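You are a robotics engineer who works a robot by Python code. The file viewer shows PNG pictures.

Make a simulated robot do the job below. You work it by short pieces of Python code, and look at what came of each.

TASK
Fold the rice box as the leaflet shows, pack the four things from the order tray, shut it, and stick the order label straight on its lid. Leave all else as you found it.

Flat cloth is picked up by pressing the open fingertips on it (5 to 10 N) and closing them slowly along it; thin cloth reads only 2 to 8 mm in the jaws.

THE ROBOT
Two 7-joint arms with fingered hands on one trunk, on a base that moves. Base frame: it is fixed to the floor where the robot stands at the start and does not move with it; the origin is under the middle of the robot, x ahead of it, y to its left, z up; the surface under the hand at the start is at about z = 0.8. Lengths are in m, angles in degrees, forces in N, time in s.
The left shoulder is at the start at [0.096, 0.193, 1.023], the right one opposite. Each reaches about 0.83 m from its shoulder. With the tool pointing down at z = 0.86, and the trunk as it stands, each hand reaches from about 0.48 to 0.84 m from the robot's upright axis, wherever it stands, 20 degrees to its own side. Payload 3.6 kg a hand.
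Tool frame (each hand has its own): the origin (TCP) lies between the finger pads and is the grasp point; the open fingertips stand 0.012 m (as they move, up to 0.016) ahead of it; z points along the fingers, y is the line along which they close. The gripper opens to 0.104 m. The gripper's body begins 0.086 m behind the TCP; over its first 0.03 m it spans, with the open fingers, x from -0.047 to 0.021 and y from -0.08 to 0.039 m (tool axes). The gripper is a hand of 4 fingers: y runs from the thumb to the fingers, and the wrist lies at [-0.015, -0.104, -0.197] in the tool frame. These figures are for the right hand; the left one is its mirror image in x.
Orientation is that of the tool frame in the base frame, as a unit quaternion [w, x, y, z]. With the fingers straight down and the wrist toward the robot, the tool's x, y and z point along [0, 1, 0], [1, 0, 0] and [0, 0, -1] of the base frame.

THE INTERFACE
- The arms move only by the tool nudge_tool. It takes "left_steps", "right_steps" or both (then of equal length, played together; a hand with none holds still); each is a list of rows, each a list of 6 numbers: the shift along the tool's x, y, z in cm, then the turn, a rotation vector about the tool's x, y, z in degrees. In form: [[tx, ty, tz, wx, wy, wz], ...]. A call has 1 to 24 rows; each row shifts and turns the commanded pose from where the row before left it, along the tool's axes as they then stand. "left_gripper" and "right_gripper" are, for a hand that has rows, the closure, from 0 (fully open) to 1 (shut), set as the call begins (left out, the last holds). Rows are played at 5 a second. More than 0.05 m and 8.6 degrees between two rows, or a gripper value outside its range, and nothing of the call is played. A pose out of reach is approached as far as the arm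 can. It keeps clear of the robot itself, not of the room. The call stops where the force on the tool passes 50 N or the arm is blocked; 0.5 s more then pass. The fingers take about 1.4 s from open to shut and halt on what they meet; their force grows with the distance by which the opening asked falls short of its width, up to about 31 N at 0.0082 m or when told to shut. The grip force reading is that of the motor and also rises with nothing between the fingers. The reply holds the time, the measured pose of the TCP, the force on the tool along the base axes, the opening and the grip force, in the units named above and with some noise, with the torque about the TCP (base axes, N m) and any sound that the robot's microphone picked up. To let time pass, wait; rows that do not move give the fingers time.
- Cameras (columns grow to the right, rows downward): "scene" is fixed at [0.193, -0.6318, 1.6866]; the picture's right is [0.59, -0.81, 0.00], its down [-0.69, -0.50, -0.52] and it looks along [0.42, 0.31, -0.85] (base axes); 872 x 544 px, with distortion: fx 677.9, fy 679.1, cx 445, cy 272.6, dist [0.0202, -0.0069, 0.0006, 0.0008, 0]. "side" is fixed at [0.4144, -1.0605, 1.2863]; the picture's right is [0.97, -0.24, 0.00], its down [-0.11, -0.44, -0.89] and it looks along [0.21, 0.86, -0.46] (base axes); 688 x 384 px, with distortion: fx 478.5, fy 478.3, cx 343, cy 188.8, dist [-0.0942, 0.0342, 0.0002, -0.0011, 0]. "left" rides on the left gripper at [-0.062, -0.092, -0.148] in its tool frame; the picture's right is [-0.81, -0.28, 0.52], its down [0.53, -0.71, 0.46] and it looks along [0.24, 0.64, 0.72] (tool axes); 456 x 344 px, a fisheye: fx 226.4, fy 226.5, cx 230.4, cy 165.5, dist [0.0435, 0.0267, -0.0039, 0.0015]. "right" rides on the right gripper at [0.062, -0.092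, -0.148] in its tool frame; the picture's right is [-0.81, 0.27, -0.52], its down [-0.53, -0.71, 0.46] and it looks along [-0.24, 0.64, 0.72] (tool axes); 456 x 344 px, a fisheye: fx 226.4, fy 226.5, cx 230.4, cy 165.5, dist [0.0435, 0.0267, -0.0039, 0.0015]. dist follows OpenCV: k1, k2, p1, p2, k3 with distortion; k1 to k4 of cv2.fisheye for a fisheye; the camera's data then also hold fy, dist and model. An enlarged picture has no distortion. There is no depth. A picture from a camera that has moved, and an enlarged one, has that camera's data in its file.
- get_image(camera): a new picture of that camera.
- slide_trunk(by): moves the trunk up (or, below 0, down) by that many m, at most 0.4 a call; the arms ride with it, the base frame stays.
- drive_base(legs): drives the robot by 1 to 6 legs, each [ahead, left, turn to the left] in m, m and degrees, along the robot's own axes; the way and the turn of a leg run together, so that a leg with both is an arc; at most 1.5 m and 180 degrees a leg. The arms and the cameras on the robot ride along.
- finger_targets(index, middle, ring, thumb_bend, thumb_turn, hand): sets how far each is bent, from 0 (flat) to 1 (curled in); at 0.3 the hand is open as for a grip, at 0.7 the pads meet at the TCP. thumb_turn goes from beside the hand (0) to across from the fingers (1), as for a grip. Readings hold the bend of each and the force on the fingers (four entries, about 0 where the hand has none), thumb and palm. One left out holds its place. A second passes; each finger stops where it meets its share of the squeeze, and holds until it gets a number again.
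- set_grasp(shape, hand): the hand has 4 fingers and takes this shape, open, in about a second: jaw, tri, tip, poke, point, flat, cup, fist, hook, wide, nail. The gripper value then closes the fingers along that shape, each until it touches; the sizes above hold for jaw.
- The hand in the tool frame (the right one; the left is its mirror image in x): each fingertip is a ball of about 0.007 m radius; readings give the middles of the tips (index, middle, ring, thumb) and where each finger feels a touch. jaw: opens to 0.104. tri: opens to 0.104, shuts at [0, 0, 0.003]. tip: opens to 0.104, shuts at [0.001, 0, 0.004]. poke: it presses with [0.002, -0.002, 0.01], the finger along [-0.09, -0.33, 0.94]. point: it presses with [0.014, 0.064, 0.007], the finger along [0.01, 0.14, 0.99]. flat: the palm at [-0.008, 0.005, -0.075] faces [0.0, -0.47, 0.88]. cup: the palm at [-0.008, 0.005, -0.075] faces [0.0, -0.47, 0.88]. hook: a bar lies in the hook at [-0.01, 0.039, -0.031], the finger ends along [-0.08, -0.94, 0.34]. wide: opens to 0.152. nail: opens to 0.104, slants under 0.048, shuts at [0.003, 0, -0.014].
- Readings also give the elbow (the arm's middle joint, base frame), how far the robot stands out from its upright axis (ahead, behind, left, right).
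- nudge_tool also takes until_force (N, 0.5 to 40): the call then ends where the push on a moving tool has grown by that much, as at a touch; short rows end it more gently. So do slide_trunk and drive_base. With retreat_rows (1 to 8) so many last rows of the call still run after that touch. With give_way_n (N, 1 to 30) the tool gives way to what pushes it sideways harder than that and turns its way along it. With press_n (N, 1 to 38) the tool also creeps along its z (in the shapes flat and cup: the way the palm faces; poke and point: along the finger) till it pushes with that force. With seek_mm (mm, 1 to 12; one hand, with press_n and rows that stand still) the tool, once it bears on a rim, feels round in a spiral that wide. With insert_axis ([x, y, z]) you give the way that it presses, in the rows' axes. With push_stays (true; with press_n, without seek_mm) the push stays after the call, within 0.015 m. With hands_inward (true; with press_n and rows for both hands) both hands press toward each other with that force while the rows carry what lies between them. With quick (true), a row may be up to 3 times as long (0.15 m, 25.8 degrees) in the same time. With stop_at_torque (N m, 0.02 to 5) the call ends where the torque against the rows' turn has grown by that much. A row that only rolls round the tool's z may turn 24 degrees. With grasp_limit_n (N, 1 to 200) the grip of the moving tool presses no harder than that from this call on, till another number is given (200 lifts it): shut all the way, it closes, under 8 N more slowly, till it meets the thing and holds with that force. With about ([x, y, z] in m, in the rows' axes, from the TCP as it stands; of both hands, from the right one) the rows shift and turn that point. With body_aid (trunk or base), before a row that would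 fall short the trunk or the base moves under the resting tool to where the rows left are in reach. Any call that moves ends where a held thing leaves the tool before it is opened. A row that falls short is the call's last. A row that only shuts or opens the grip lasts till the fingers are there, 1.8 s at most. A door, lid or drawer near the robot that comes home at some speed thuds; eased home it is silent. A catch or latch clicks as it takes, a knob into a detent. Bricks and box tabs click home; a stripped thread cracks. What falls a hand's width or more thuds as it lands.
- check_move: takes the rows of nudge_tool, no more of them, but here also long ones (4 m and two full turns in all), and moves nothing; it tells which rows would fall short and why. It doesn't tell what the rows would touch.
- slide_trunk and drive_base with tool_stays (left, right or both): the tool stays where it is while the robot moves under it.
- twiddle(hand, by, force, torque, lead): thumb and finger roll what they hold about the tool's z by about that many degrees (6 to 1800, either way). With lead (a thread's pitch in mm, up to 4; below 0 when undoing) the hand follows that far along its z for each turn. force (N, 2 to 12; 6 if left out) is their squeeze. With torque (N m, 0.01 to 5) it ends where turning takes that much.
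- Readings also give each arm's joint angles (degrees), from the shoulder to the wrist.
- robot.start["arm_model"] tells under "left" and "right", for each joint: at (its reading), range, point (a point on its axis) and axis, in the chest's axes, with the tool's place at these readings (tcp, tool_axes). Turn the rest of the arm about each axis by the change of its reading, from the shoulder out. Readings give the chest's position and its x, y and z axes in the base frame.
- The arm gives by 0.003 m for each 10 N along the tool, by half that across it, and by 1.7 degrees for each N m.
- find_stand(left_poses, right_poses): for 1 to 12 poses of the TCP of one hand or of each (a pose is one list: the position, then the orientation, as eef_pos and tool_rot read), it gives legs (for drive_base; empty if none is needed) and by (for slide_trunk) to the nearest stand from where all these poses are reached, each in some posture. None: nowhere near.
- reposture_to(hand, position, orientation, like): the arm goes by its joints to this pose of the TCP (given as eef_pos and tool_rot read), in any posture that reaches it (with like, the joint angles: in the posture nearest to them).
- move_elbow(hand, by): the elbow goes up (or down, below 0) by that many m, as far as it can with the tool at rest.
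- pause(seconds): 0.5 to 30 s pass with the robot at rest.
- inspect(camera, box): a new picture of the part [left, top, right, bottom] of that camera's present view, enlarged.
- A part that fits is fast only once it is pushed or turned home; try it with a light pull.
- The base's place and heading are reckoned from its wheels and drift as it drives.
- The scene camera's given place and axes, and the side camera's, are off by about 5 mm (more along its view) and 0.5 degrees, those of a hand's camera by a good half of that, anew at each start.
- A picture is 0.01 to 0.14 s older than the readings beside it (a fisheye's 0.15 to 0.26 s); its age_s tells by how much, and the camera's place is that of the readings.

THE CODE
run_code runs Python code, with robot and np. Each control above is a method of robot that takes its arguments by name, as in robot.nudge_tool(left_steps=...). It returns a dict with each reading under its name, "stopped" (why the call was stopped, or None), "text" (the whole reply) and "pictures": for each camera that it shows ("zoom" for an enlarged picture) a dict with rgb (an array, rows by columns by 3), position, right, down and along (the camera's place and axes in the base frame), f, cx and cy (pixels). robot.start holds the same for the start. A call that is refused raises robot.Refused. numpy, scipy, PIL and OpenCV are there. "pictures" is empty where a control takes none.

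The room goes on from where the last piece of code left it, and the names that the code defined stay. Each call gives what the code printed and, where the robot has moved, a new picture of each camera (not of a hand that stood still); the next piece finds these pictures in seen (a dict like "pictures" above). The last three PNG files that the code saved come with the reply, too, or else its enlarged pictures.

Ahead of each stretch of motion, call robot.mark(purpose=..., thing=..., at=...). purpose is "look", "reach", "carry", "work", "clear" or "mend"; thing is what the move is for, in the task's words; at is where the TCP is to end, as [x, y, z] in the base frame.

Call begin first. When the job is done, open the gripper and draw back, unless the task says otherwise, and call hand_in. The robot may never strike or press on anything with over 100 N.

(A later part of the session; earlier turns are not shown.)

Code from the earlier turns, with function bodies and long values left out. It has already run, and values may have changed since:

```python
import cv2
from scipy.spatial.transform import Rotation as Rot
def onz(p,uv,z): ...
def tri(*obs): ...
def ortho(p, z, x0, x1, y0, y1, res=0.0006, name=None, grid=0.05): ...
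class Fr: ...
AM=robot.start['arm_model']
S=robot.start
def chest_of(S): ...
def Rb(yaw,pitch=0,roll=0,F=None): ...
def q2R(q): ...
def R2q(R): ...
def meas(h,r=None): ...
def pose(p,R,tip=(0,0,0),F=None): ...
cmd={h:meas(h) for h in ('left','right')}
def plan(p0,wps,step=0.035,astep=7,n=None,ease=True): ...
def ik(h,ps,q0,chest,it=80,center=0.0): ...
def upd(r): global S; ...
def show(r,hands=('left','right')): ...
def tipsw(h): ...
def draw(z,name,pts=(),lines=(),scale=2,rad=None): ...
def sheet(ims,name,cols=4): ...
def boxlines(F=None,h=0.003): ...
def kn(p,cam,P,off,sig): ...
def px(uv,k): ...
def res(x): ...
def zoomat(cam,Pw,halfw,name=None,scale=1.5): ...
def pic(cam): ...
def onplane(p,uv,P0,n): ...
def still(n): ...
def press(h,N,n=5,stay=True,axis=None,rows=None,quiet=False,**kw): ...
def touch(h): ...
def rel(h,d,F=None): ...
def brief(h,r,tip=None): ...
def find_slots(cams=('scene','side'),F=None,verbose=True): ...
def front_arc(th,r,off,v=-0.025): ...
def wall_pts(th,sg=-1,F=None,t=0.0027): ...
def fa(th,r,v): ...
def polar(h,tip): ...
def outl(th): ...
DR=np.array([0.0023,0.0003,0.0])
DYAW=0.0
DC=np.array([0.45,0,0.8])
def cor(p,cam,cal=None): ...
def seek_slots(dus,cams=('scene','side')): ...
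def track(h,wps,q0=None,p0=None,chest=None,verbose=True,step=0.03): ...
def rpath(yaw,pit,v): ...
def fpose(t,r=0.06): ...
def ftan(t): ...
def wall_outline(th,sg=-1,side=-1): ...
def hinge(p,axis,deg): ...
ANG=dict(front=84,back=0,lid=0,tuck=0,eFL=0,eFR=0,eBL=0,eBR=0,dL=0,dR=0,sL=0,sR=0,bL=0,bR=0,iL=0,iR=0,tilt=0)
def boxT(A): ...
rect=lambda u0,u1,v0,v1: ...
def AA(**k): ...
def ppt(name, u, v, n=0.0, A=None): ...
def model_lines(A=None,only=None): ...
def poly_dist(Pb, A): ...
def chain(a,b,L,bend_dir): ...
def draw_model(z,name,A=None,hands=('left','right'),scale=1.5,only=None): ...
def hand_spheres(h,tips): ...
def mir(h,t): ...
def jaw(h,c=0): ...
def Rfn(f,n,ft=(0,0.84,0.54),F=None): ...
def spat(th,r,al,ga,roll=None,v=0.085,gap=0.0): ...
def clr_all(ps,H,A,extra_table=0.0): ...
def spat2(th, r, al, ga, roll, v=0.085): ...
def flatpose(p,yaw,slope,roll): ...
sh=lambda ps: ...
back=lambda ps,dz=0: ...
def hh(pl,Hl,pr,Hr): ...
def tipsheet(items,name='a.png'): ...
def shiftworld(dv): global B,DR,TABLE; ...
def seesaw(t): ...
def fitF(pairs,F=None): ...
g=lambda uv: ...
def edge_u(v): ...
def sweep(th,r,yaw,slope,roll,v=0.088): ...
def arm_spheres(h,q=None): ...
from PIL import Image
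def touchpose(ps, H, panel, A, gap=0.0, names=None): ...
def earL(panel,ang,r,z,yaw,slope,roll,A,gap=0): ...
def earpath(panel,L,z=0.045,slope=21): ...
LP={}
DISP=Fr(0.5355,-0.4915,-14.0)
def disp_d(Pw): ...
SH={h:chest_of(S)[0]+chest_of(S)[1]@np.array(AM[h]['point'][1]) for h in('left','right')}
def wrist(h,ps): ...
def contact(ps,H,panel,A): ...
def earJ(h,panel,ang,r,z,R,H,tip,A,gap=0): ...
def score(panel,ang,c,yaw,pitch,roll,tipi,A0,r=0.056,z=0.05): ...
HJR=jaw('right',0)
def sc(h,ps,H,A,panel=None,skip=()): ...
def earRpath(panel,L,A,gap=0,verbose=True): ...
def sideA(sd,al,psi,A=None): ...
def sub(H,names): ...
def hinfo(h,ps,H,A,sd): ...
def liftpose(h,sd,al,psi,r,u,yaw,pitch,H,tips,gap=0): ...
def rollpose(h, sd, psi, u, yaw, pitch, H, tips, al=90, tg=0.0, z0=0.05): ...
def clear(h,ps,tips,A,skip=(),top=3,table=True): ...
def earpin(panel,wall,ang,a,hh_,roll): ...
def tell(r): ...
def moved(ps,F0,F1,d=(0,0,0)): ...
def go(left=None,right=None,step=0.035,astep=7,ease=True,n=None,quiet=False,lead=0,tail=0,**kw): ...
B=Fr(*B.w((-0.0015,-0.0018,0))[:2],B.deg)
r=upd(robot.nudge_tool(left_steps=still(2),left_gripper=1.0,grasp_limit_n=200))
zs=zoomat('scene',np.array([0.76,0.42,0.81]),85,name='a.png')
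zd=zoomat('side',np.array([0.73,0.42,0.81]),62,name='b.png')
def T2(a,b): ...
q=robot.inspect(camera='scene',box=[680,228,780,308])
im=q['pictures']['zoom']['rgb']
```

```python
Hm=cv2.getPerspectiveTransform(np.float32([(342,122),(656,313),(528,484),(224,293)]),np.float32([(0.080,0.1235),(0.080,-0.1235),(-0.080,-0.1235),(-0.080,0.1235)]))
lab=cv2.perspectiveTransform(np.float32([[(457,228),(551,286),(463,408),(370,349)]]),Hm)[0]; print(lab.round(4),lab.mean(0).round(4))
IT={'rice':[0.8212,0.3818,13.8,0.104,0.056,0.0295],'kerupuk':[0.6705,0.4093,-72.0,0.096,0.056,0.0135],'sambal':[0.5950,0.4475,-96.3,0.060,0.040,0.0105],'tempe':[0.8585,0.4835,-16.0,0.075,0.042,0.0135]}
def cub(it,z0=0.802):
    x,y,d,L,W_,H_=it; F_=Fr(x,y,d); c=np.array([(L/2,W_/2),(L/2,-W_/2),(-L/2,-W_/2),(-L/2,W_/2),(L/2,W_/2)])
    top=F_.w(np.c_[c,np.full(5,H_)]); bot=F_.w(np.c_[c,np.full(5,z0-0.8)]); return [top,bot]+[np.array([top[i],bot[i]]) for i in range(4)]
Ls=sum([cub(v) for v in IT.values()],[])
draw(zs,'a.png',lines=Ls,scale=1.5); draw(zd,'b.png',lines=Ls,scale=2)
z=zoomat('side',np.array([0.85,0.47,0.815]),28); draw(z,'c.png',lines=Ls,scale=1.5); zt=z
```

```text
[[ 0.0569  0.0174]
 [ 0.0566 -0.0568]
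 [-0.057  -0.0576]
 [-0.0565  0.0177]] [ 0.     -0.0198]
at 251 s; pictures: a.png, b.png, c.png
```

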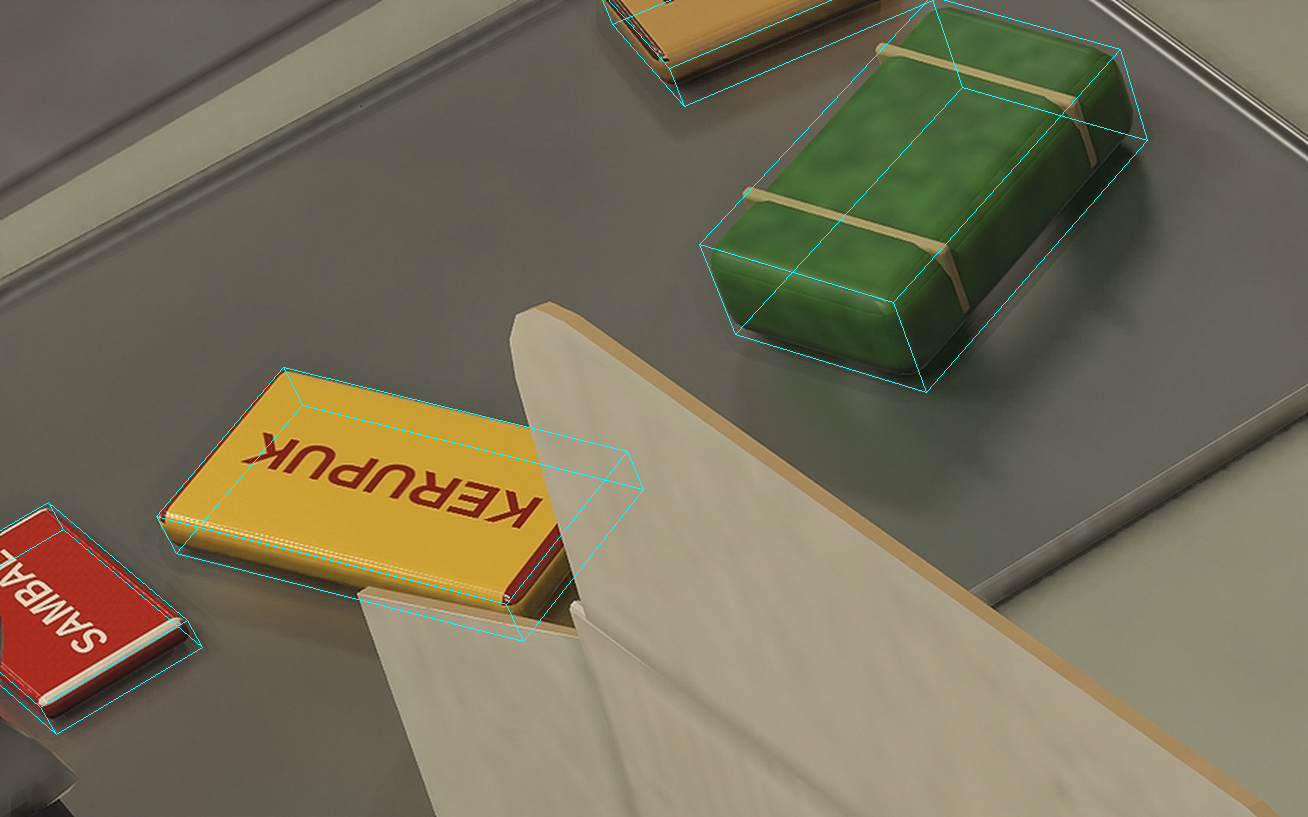

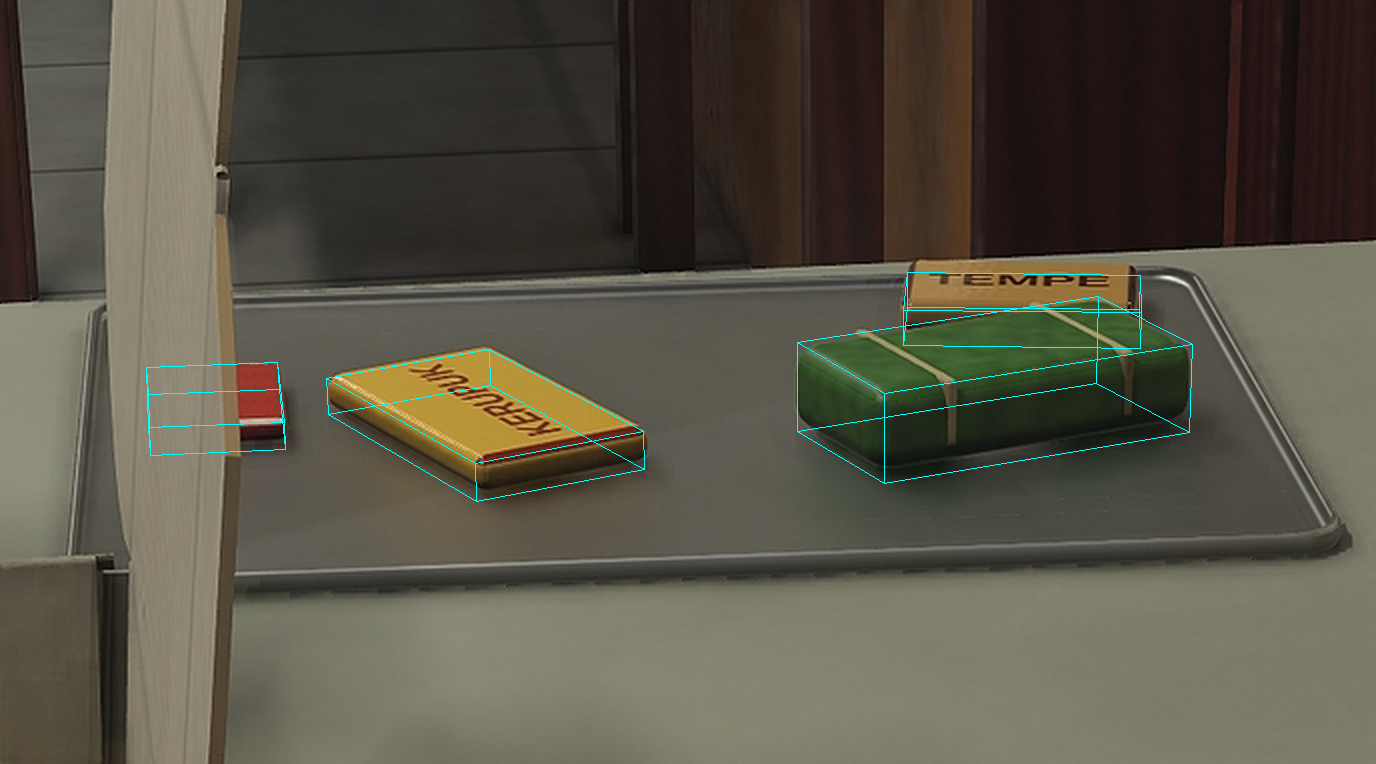

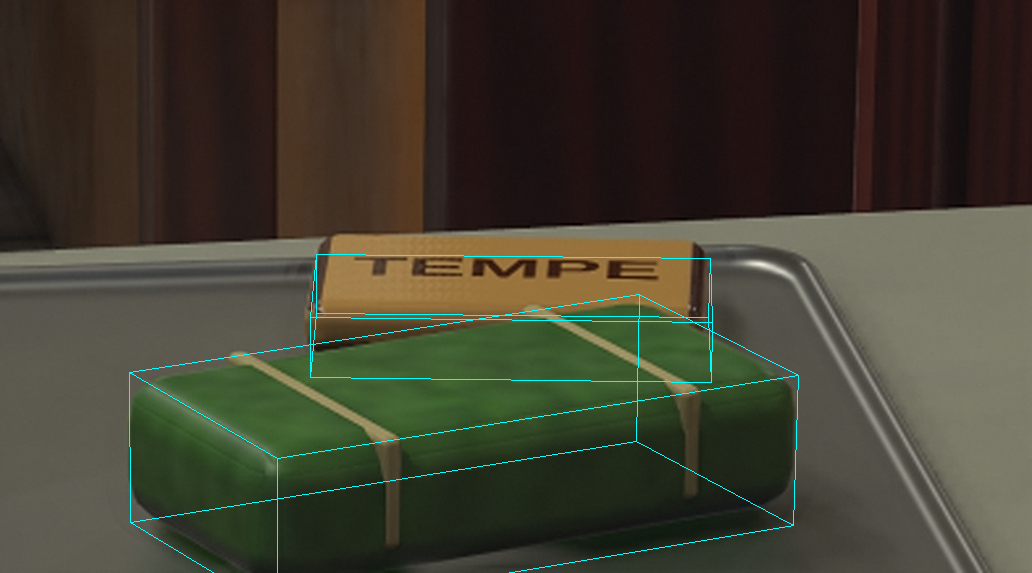

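```python
IT={'rice':[0.8212,0.3818,13.8,0.102,0.054,0.029],'kerupuk':[0.6705,0.4093,-72.0,0.096,0.056,0.0135],'sambal':[0.5950,0.4475,-96.3,0.059,0.040,0.0105],'tempe':[0.8595,0.4895,-15.5,0.076,0.055,0.0145]}
WF=Fr(0,0,0)
def down(x,y,z,yaw,pitch=0,roll=0): return pose((x,y,z),Rb(yaw,pitch,roll,WF),F=WF)
def P7(ps): return [float(v) for v in np.r_[ps[0],R2q(ps[1])]]
c0=chest_of(S); q0=S['left_joint angles']
for dx,dy in ((0.2,0.08),(0.22,0.1),(0.24,0.1)):
    ch=(c0[0]+[dx,dy,0],c0[1]); print('stand',dx,dy)
    bx=B.o[0]+dx; by=B.o[1]+dy
    for nm,ps in (('rice',down(0.8212,0.3818,0.02,-76)),('rice hi',down(0.78,0.38,0.12,-78)),('tempe long',down(0.8595,0.4895,0.012,-15.5)),('tempe rev',down(0.8595,0.4895,0.012,74.5)),('tempe',down(0.8595,0.4895,0.012,-105.5)),('ker',down(0.6705,0.4093,0.012,18)),('sam',down(0.595,0.4475,0.01,-6)),('pl rice',down(bx,by-0.045,0.02,-94)),('pl ker',down(bx,by-0.045,0.04,-4)),('pl ker hi',down(bx-0.02,by,0.12,-4))):
        q,e,pts=ik('left',ps,q0,ch,it=120,center=0.3); print('  ',nm,'e %.4f'%e,q.round().astype(int).tolist(),'elbow',pts[3].round(2),'d %.3f'%np.linalg.norm(wrist('left',ps)-SH['left']-[dx,dy,0]))
print(robot.find_stand(left_poses=[P7(down(0.8212,0.3818,0.02,-76)),P7(down(0.8595,0.4895,0.012,-15.5)),P7(down(0.6705,0.4093,0.012,18)),P7(down(0.595,0.4475,0.01,-6))])['text'])
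```

```text
stand 0.2 0.08
   rice e 0.0000 [105, 40, -41, 52, 90, -94, -70] elbow [0.53 0.46 0.96] d 0.565
   rice hi e 0.0000 [112, 47, -40, 65, 97, -103, -58] elbow [0.51 0.49 0.99] d 0.538
   tempe long e 0.0000 [94, 48, -29, 64, 64, -74, -18] elbow [0.49 0.5  0.93] d 0.541
   tempe rev e 0.0000 [100, 32, -35, 63, 11, -104, 74] elbow [0.54 0.43 0.93] d 0.544
   tempe e 0.0595 [116, 35, -38, 26, 75, -106, -116] elbow [0.57 0.42 1.03] d 0.689
   ker e 0.0000 [58, 73, -17, 131, 49, -86, 60] elbow [0.35 0.57 0.94] d 0.304
   sam e 0.0000 [10, 59, 41, 135, 66, -81, 16] elbow [0.24 0.55 0.89] d 0.287
   pl rice e 0.0000 [97, 21, -55, 107, 81, -84, -20] elbow [0.55 0.37 0.89] d 0.403
   pl ker e 0.0000 [112, 14, -75, 123, 45, -111, 90] elbow [0.59 0.32 0.96] d 0.338
   pl ker hi e 0.0000 [131, 22, -74, 130, 67, -108, 96] elbow [0.59 0.37 1.06] d 0.308
stand 0.22 0.1
   rice e 0.0000 [100, 44, -39, 65, 92, -93, -62] elbow [0.53 0.5  0.94] d 0.539
   rice hi e 0.0000 [109, 50, -40, 75, 100, -100, -52] elbow [0.52 0.52 0.98] d 0.512
   tempe long e 0.0000 [89, 51, -28, 74, 65, -74, -11] elbow [0.49 0.53 0.92] d 0.514
   tempe rev e 0.0000 [97, 34, -35, 72, 13, -110, 78] elbow [0.55 0.46 0.91] d 0.520
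   tempe e 0.0503 [118, 33, -39, 21, 73, -113, -117] elbow [0.59 0.43 1.04] d 0.662
   ker e 0.0000 [57, 74, -17, 137, 48, -89, 65] elbow [0.37 0.59 0.94] d 0.278
   sam e 0.0000 [7, 57, 43, 141, 65, -83, 19] elbow [0.25 0.57 0.88] d 0.259
   pl rice e 0.0000 [97, 21, -55, 107, 81, -84, -20] elbow [0.57 0.39 0.89] d 0.403
   pl ker e 0.0000 [112, 14, -75, 123, 45, -111, 90] elbow [0.61 0.34 0.96] d 0.338
   pl ker hi e 0.0000 [131, 22, -74, 130, 67, -108, 96] elbow [0.61 0.39 1.06] d 0.308
stand 0.24 0.1
   rice e 0.0000 [97, 47, -38, 72, 94, -92, -59] elbow [0.53 0.51 0.93] d 0.520
   rice hi e 0.0000 [106, 53, -38, 81, 102, -100, -49] elbow [0.52 0.53 0.98] d 0.494
   tempe long e 0.0000 [85, 55, -27, 80, 66, -74, -8] elbow [0.49 0.54 0.92] d 0.497
   tempe rev e 0.0000 [94, 37, -35, 79, 14, -113, 79] elbow [0.56 0.47 0.9 ] d 0.500
   tempe e 0.0355 [123, 30, -40, 7, 70, -112, -124] elbow [0.59 0.46 1.  ] d 0.644
   ker e 0.0000 [49, 79, -11, 141, 49, -86, 69] elbow [0.37 0.6  0.97] d 0.259
   sam e 0.0000 [4, 53, 48, 144, 66, -84, 17] elbow [0.25 0.56 0.87] d 0.245
   pl rice e 0.0000 [97, 21, -55, 107, 81, -84, -20] elbow [0.59 0.39 0.89] d 0.403
   pl ker e 0.0000 [112, 14, -75, 123, 45, -111, 90] elbow [0.63 0.34 0.96] d 0.338
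   pl ker hi e 0.0000 [131, 22, -74, 130, 67, -108, 96] elbow [0.63 0.39 1.06] d 0.308
legs: [[0.3, 0.075, 0.0]]
by: 0.1
at 251 s; pictures: scene, side
```

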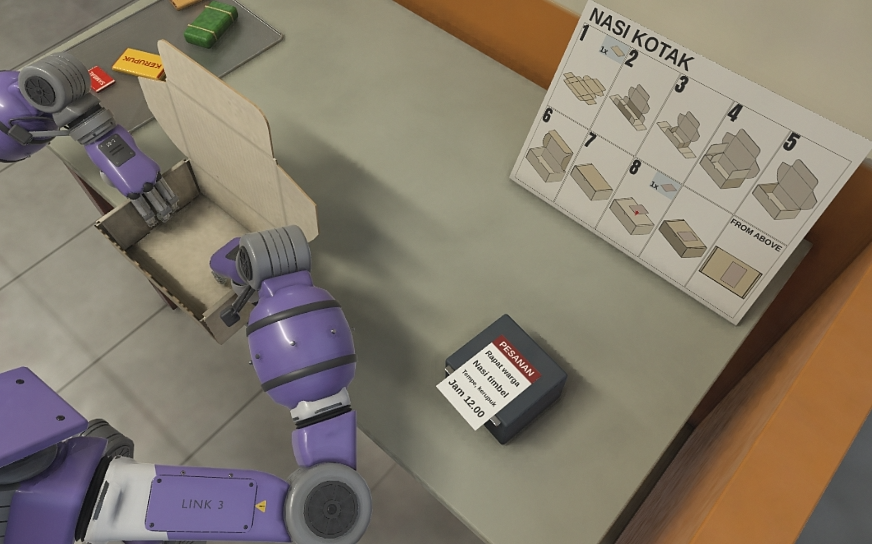

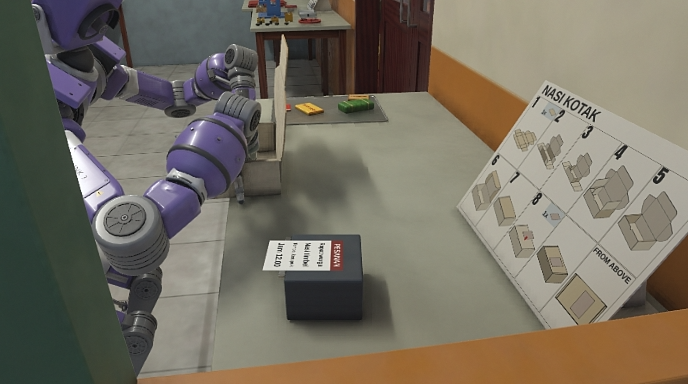

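```python
cmd['right']=meas('right')
RP=[pose((-0.004,-0.106,0.075),Rb(90,0)),pose((-0.002,-0.125,0.122),Rb(89,5)),pose((0.02,-0.25,0.16),Rb(85,20))]
print(min(clear('right',ps,HJR,AA(),top=1,skip=('base','TABLE'))[0] for ps in plan(cmd['right'],RP,0.01,ease=False)))
robot.mark(purpose='clear',thing='base of the rice box',at=[float(x) for x in RP[-1][0]])
r=go(right=RP)
cmd['right']=meas('right')
print(S['right_elbow'],S['left_elbow'])
Cs,rs=arm_spheres('right')
print([int(1000*(disp_d(Cs+np.array([0.21,0.085,0])*t)-rs).min()) for t in np.linspace(0,1,6)])
z=zoomat('scene',B.w([0.0,0.0,0.04]),150)
draw_model(z,'a.png',A=AA(),hands=(),scale=1.5)
```

```text
(12, 'bR', 'th1')
right tcp(box mm) [  22.1 -248.6  158.3] F(box) [0.6 0.8 0.1] open 0.1033 ff [0.0, 0.1, 0.1, 0.1, 0.0, 0.0] q [84, 70, -19, 101, 126, -88, -47]
    tips(box mm) [[21.2, -191.5, 174.3], [38.1, -192.3, 172.7], [53.8, -194.3, 176.9], [17.0, -303.6, 138.3]]
    ["right joints allow a turn about the tool's z of: [230.0, -120.0]"]
[0.1942, -0.4789, 0.969] [0.2737, 0.3951, 0.8742]
[151, 136, 122, 107, 80, 58]
at 254 s; pictures: scene, right, side, a.png
```

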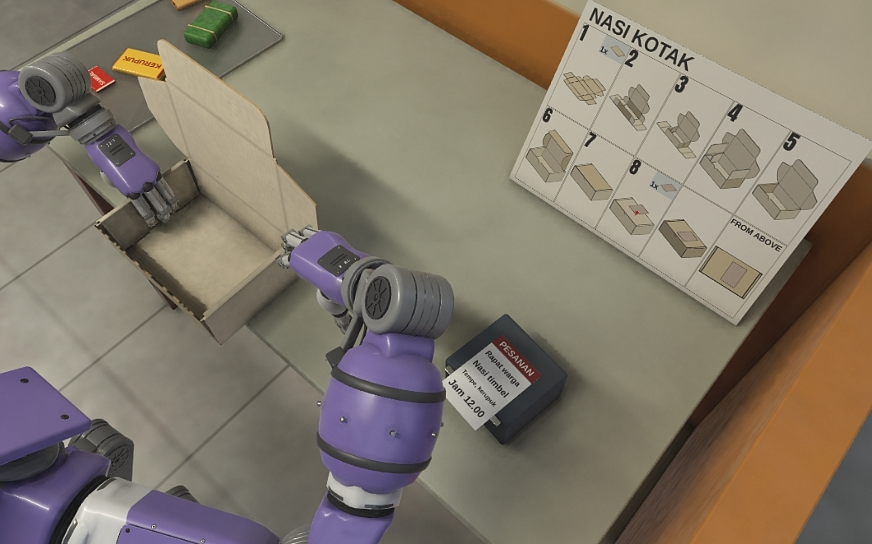

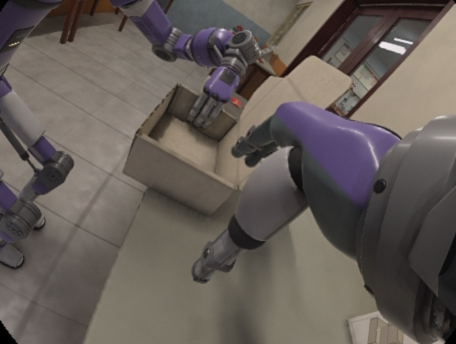

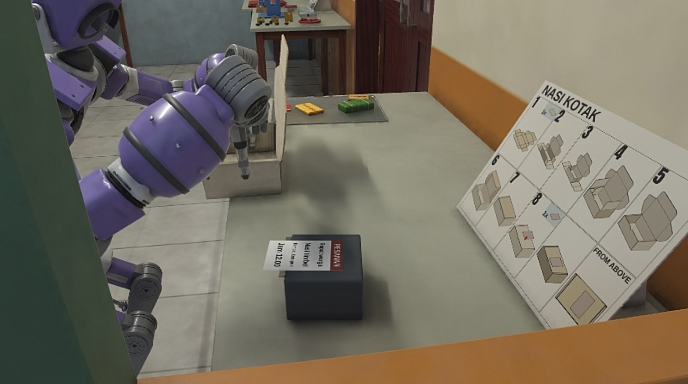

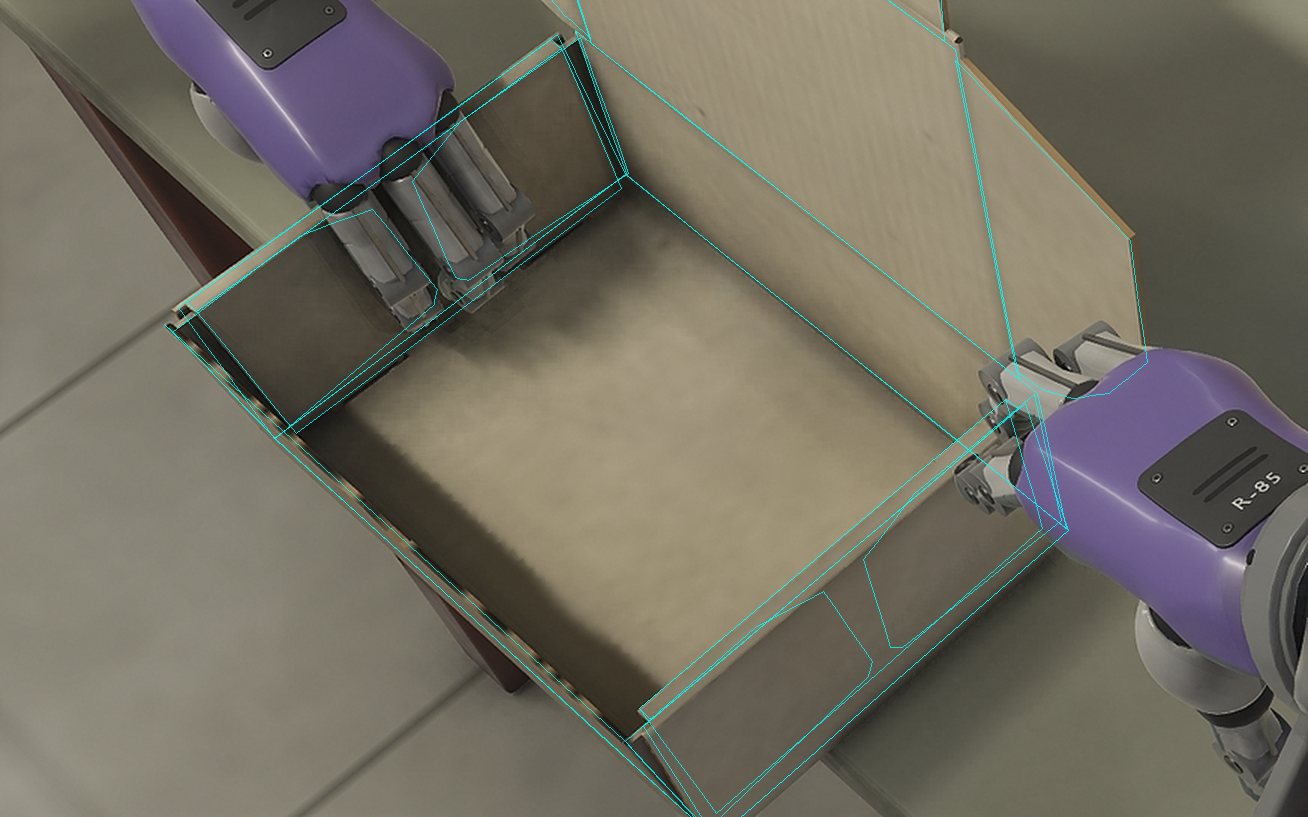

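```python
print(DR,DYAW,DC)
robot.mark(purpose='carry',thing='rice box, onto the table beside the order tray',at=[float(x) for x in meas('left')[0]+[0.21,0.085,0]])
r=upd(robot.slide_trunk(by=0.06,tool_stays='left')); show(r)
print(S['chest position'],S['chest axes'],S['left_elbow'],S['right_elbow'],S['stands out'])
SH={h:chest_of(S)[0]+chest_of(S)[1]@np.array(AM[h]['point'][1]) for h in('left','right')}; print(SH)
```

```text
[0.0013 0.0006 0.    ] 0.0 [0.45 0.   0.8 ]
left tcp(box mm) [ -8.  124.8  25.9] F(box) [-0.6  0.2  1.5] open 0.0122 ff [14.5, 7.5, 2.5, 0.0, 24.7, 0.0] q [74, 44, -36, 110, 91, -86, -45]
    tips(box mm) [[-15.3, 111.3, 23.5], [2.7, 110.3, 22.4], [18.9, 110.0, 28.1], [-11.0, 129.8, 25.7]]
right tcp(box mm) [  20.9 -248.5  216.5] F(box) [ 0.1  0.2 -0.4] open 0.1033 ff [0.0, 0.0, 0.0, 0.0, 0.1, 0.0] q [79, 57, -7, 99, 117, -99, -41]
    tips(box mm) [[20.0, -191.3, 232.2], [37.0, -192.1, 230.5], [52.6, -194.1, 234.7], [15.7, -303.6, 196.7]]
[0.059, 0.0033, 1.0931] [[0.8328, -0.001, -0.5535], [0.0012, 1.0, 0.0], [0.5535, -0.0007, 0.8328]] [0.2469, 0.3996, 0.9168] [0.2167, -0.4537, 0.9857] [0.524, 0.282, 0.474, 0.536]
{'left': array([0.07588712, 0.19588   , 1.08203   ]), 'right': array([ 0.07542488, -0.18932   ,  1.08203   ])}
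at 255 s; pictures: scene, right, side
```

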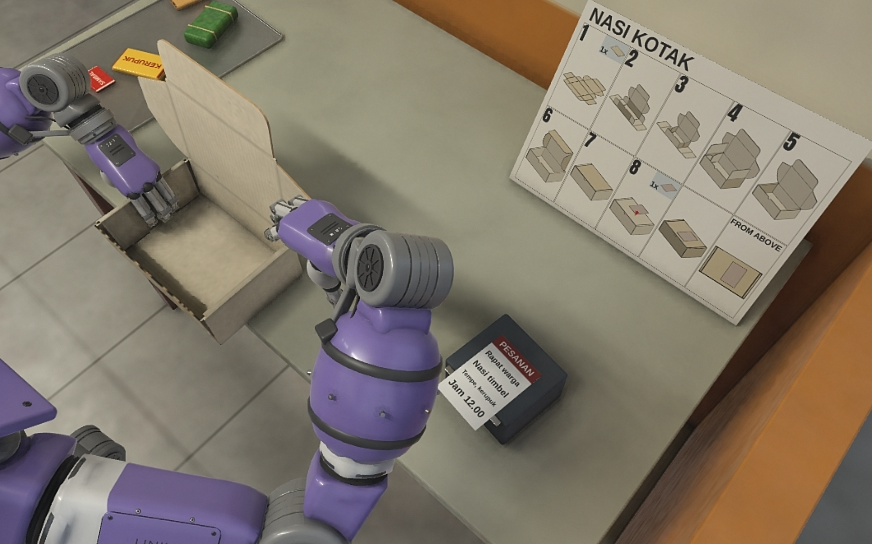

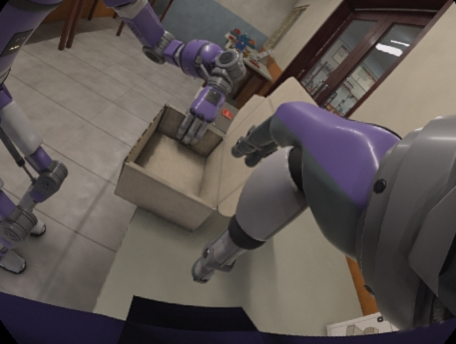

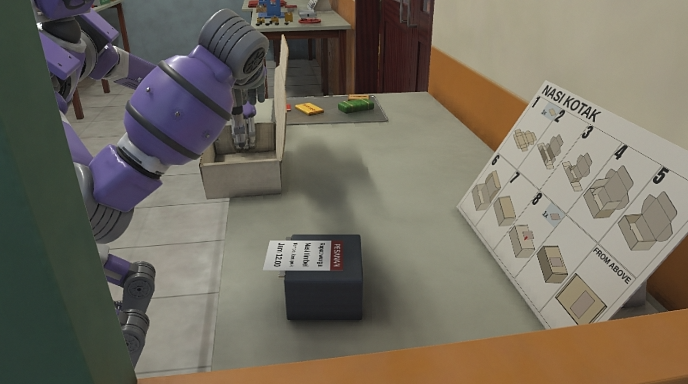

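```python
cmd['right']=meas('right')
p0=meas('left'); B0=B
r=upd(robot.drive_base(legs=[[0.225,0.085,0]])); show(r)
p1=meas('left'); print(S['robot x, y, heading'],S['stands out'])
dR=p1[1]@p0[1].T; dy=np.degrees(np.arctan2(dR[1,0],dR[0,0])); o=p1[0]+Rot.from_euler('z',dy,degrees=True).as_matrix()@(B0.o-p0[0])
B=Fr(o[0],o[1],B0.deg+dy); print(B.o,B.deg)
cmd['left']=meas('left'); cmd['right']=meas('right')
SH={h:chest_of(S)[0]+chest_of(S)[1]@np.array(AM[h]['point'][1]) for h in('left','right')}
z=zoomat('scene',B.w([0.0,0.0,0.04]),140)
draw_model(z,'a.png',A=AA(),hands=('left',),scale=1.5)
z=zoomat('side',B.w([0.0,0.0,0.06]),80)
draw_model(z,'b.png',A=AA(),hands=('left',),scale=1.5)
```

```text
left tcp(box mm) [207.6 224.4  26.3] F(box) [-0.9  0.6  2. ] open 0.0123 ff [14.3, 7.0, 2.6, 0.1, 23.8, 0.1] q [74, 44, -36, 110, 91, -86, -45]
    tips(box mm) [[203.1, 212.1, 24.5], [218.7, 210.7, 23.7], [234.3, 212.6, 27.8], [204.6, 229.4, 26.1]]
right tcp(box mm) [ 235.9 -150.2  216.6] F(box) [-0.7 -0.3  0. ] open 0.1033 ff [0.1, 0.1, 0.0, 0.0, 0.0, 0.0] q [79, 57, -7, 99, 117, -99, -41]
    tips(box mm) [[234.9, -93.0, 232.3], [251.9, -93.8, 230.7], [267.5, -95.8, 234.9], [230.8, -205.3, 196.8]]
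[0.2133, 0.0884, -0.1] [0.524, 0.282, 0.474, 0.536]
[0.66259209 0.07388961 0.8       ] -4.085515975513029
at 257 s; pictures: scene, right, left, side, a.png, b.png
```

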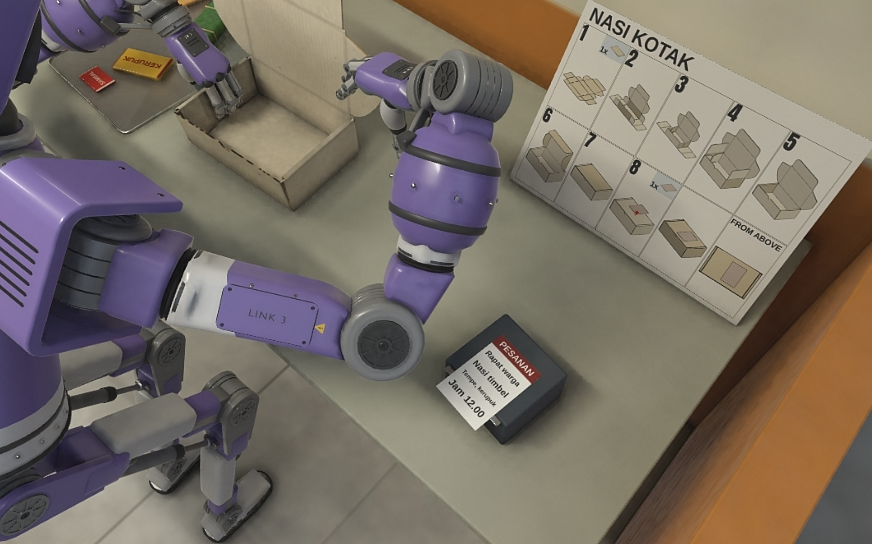

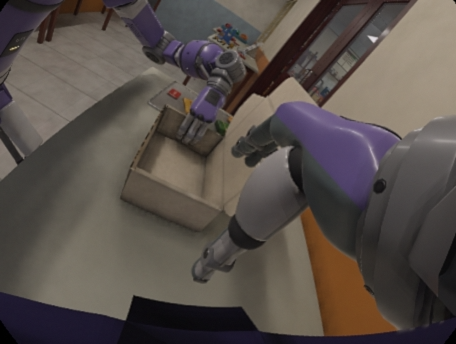

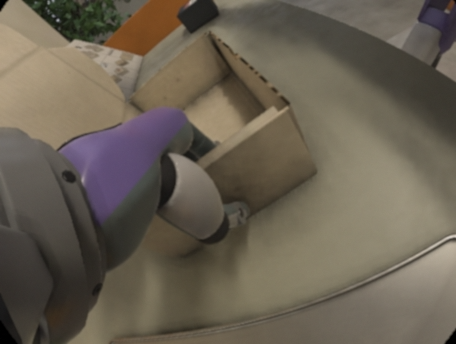

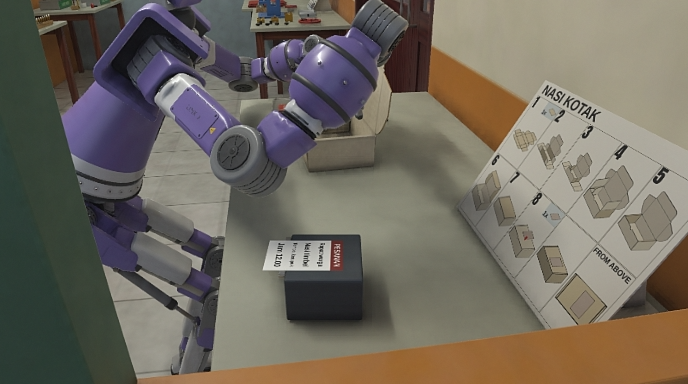

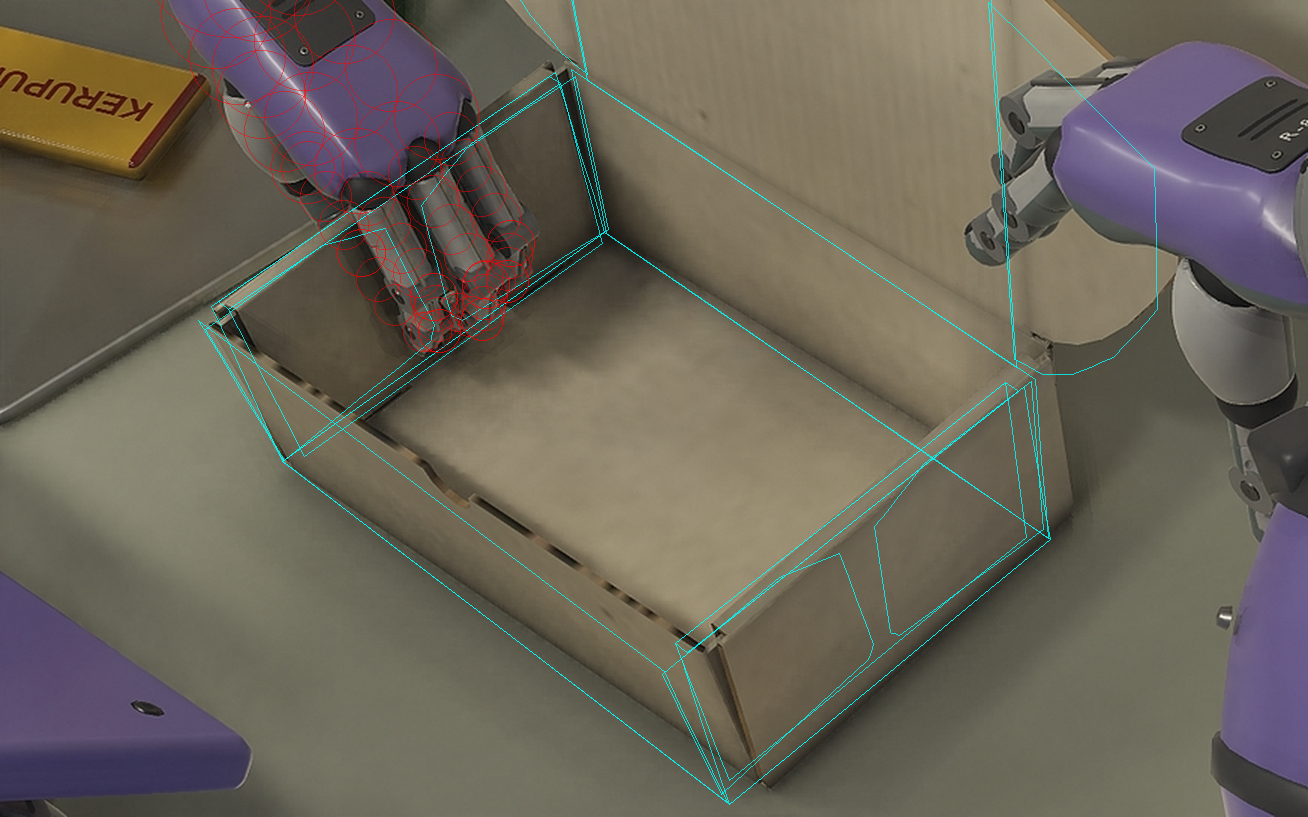

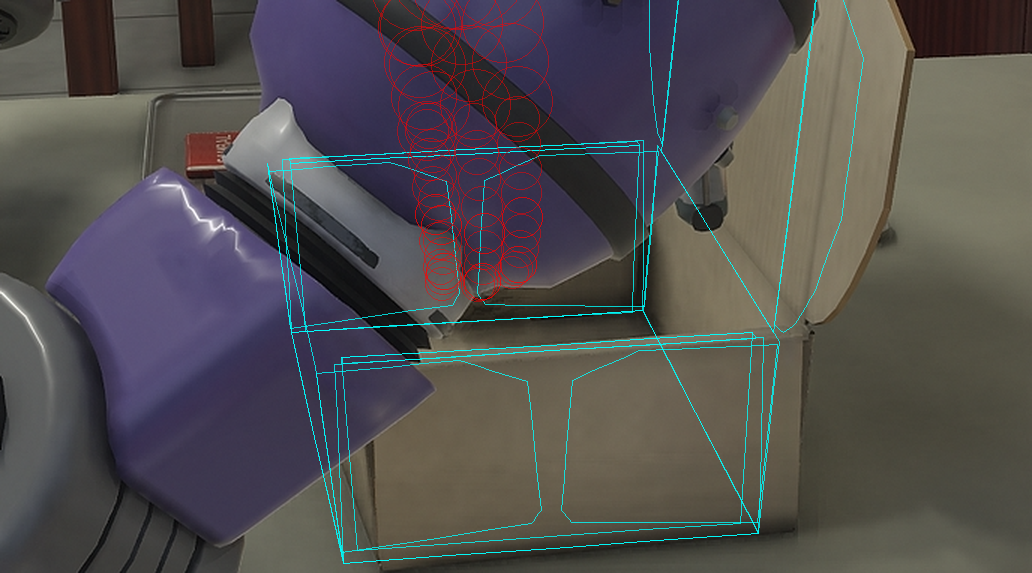

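```python
z=zoomat('scene',B.w([0.0,0.0,0.04]),140)
pts=[((-0.0805,0.123),onz(z,px((288,463),1.5),0.8005)),((-0.0805,-0.1235),onz(z,px((768,788),1.5),0.8)),((0.0805,-0.1235),onz(z,px((1072,516),1.5),0.8)),((0.078,0.114),onz(z,px((612,229),1.5),0.8027))]
print([B.b(p[1]).round(4) for p in pts])
Bn=fitF(pts); print(Bn.o,Bn.deg)
tr=tipsw('right'); tl=tipsw('left')
za=zoomat('scene',tr[0],22); draw(za,'a.png',pts=list(tr),scale=1,rad=0.0072)
zb=zoomat('scene',tl[1],22); draw(zb,'b.png',pts=list(tl),scale=1,rad=0.0072)
zc=zoomat('side',tr[3],22); draw(zc,'c.png',pts=list(tr),scale=1,rad=0.0072)
```

```text
[array([-0.0774,  0.1221,  0.0005]), array([-0.0645, -0.1252,  0.    ]), array([ 0.0939, -0.1182,  0.    ]), array([0.0819, 0.1212, 0.0027])]
shift [9.  2.5] turn 2.65 res [[0.3, -0.5], [-1.2, 0.6], [1.2, 1.1], [-0.3, -1.2]]
[0.67172492 0.0757468  0.8       ] -1.4326785153722734
at 257 s; pictures: a.png, b.png, c.png
```

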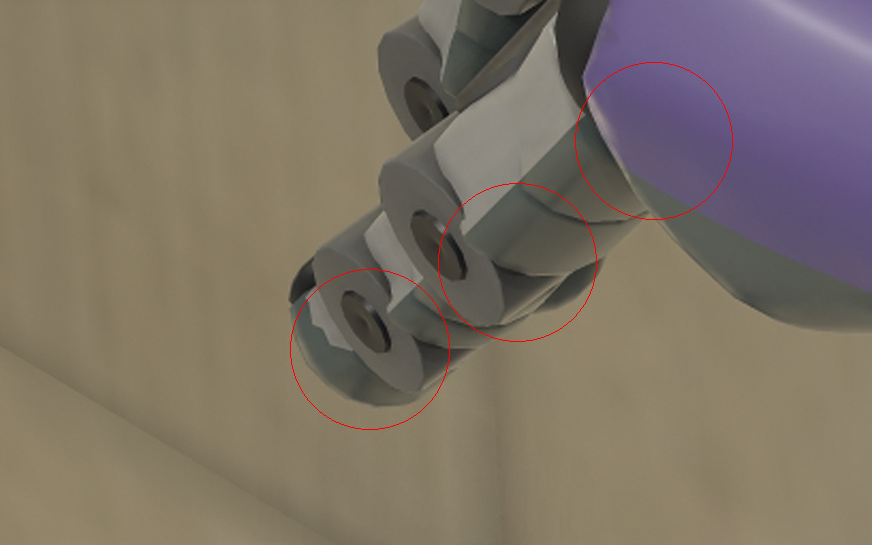

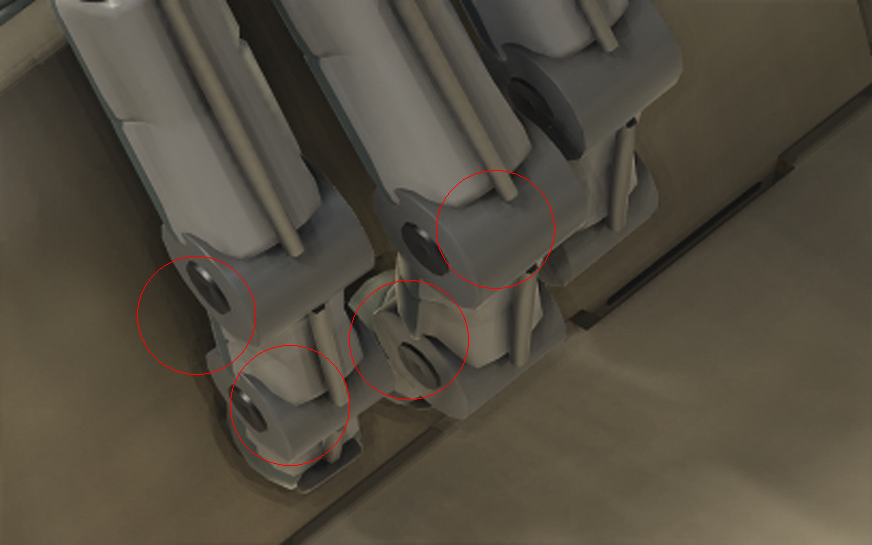

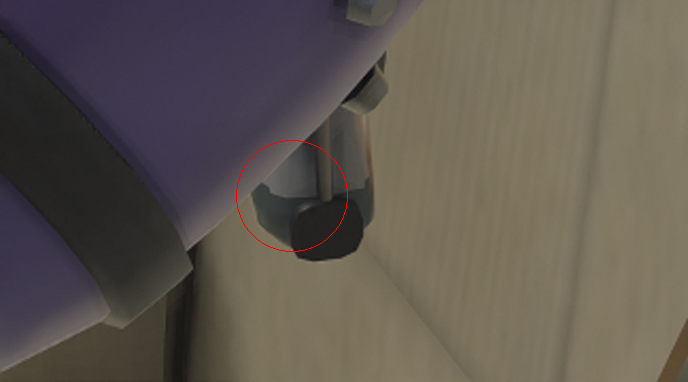

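```python
B=Bn
def drift(dv):
    global DISP
    shiftworld(dv); dv=np.array(dv,float)
    for k in IT: IT[k][0]+=dv[0]; IT[k][1]+=dv[1]
    DISP=Fr(DISP.o[0]+dv[0],DISP.o[1]+dv[1],DISP.deg)
    for k in LP: LP[k]=LP[k]+dv
drift((-0.0022,-0.0003,0))
def over(name,z,yaw,xo=0.004,pitch=0,roll=0):
    R=Rb(yaw,pitch,roll,WF); return (np.array([IT[name][0],IT[name][1],0.8+z])-R@np.array([xo,0,0]),R)
pb=B.b(cmd['left'][0]); HC=jaw('left',0.25)
W=[pose((pb[0],0.120,0.075),Rb(-91,3)),pose((pb[0]+0.002,0.135,0.112),Rb(-90,3)),down(0.69,0.325,0.125,-84),down(0.78,0.378,0.105,-78),over('rice',0.075,-76.2)]
print(min(clear('left',ps,HC,AA(),top=1)[0] for ps in plan(W[0],W[1:],0.01,ease=False)))
Q,E=track('left',W+[over('rice',0.02,-76.2)])
robot.mark(purpose='reach',thing='rice packet on the order tray',at=[float(x) for x in over('rice',0.0195,-76.2)[0]])
r=go(left=W,lead=2,left_gripper=0.25)
print(S['left_elbow'])
def itlines(z0=0.805): return sum([cub(v,z0) for v in IT.values()],[])
z=zoomat('left',np.array([0.84,0.44,0.81]),110); draw(z,'a.png',lines=itlines(),scale=1.4)
z=zoomat('scene',B.w([0.0,0.0,0.04]),140)
draw_model(z,'b.png',A=AA(),hands=(),scale=1.3)
```

```text
(21, 'bL', 'mid3')
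left err 0.0000 min margins [66, 68, 92, 33, 56, 25, 101] end [99, 47, -55, 59, 102, -83, -71] elbow z min 0.93
left tcp(box mm) [138. 306.  76.] F(box) [-0.1  0.3 -0.7] open 0.0797 ff [0.1, 0.1, 0.0, 0.0, 0.0, 0.1] q [96, 42, -32, 61, 87, -97, -66]
    tips(box mm) [[144.4, 259.6, 72.0], [160.9, 264.3, 72.0], [177.3, 268.5, 75.2], [124.8, 350.9, 72.4]]
    ["left joints allow a turn about the tool's z of: [30.0, -220.0]"]
[0.5266, 0.4752, 0.9894]
at 263 s; pictures: scene, left, side, a.png, b.png
```

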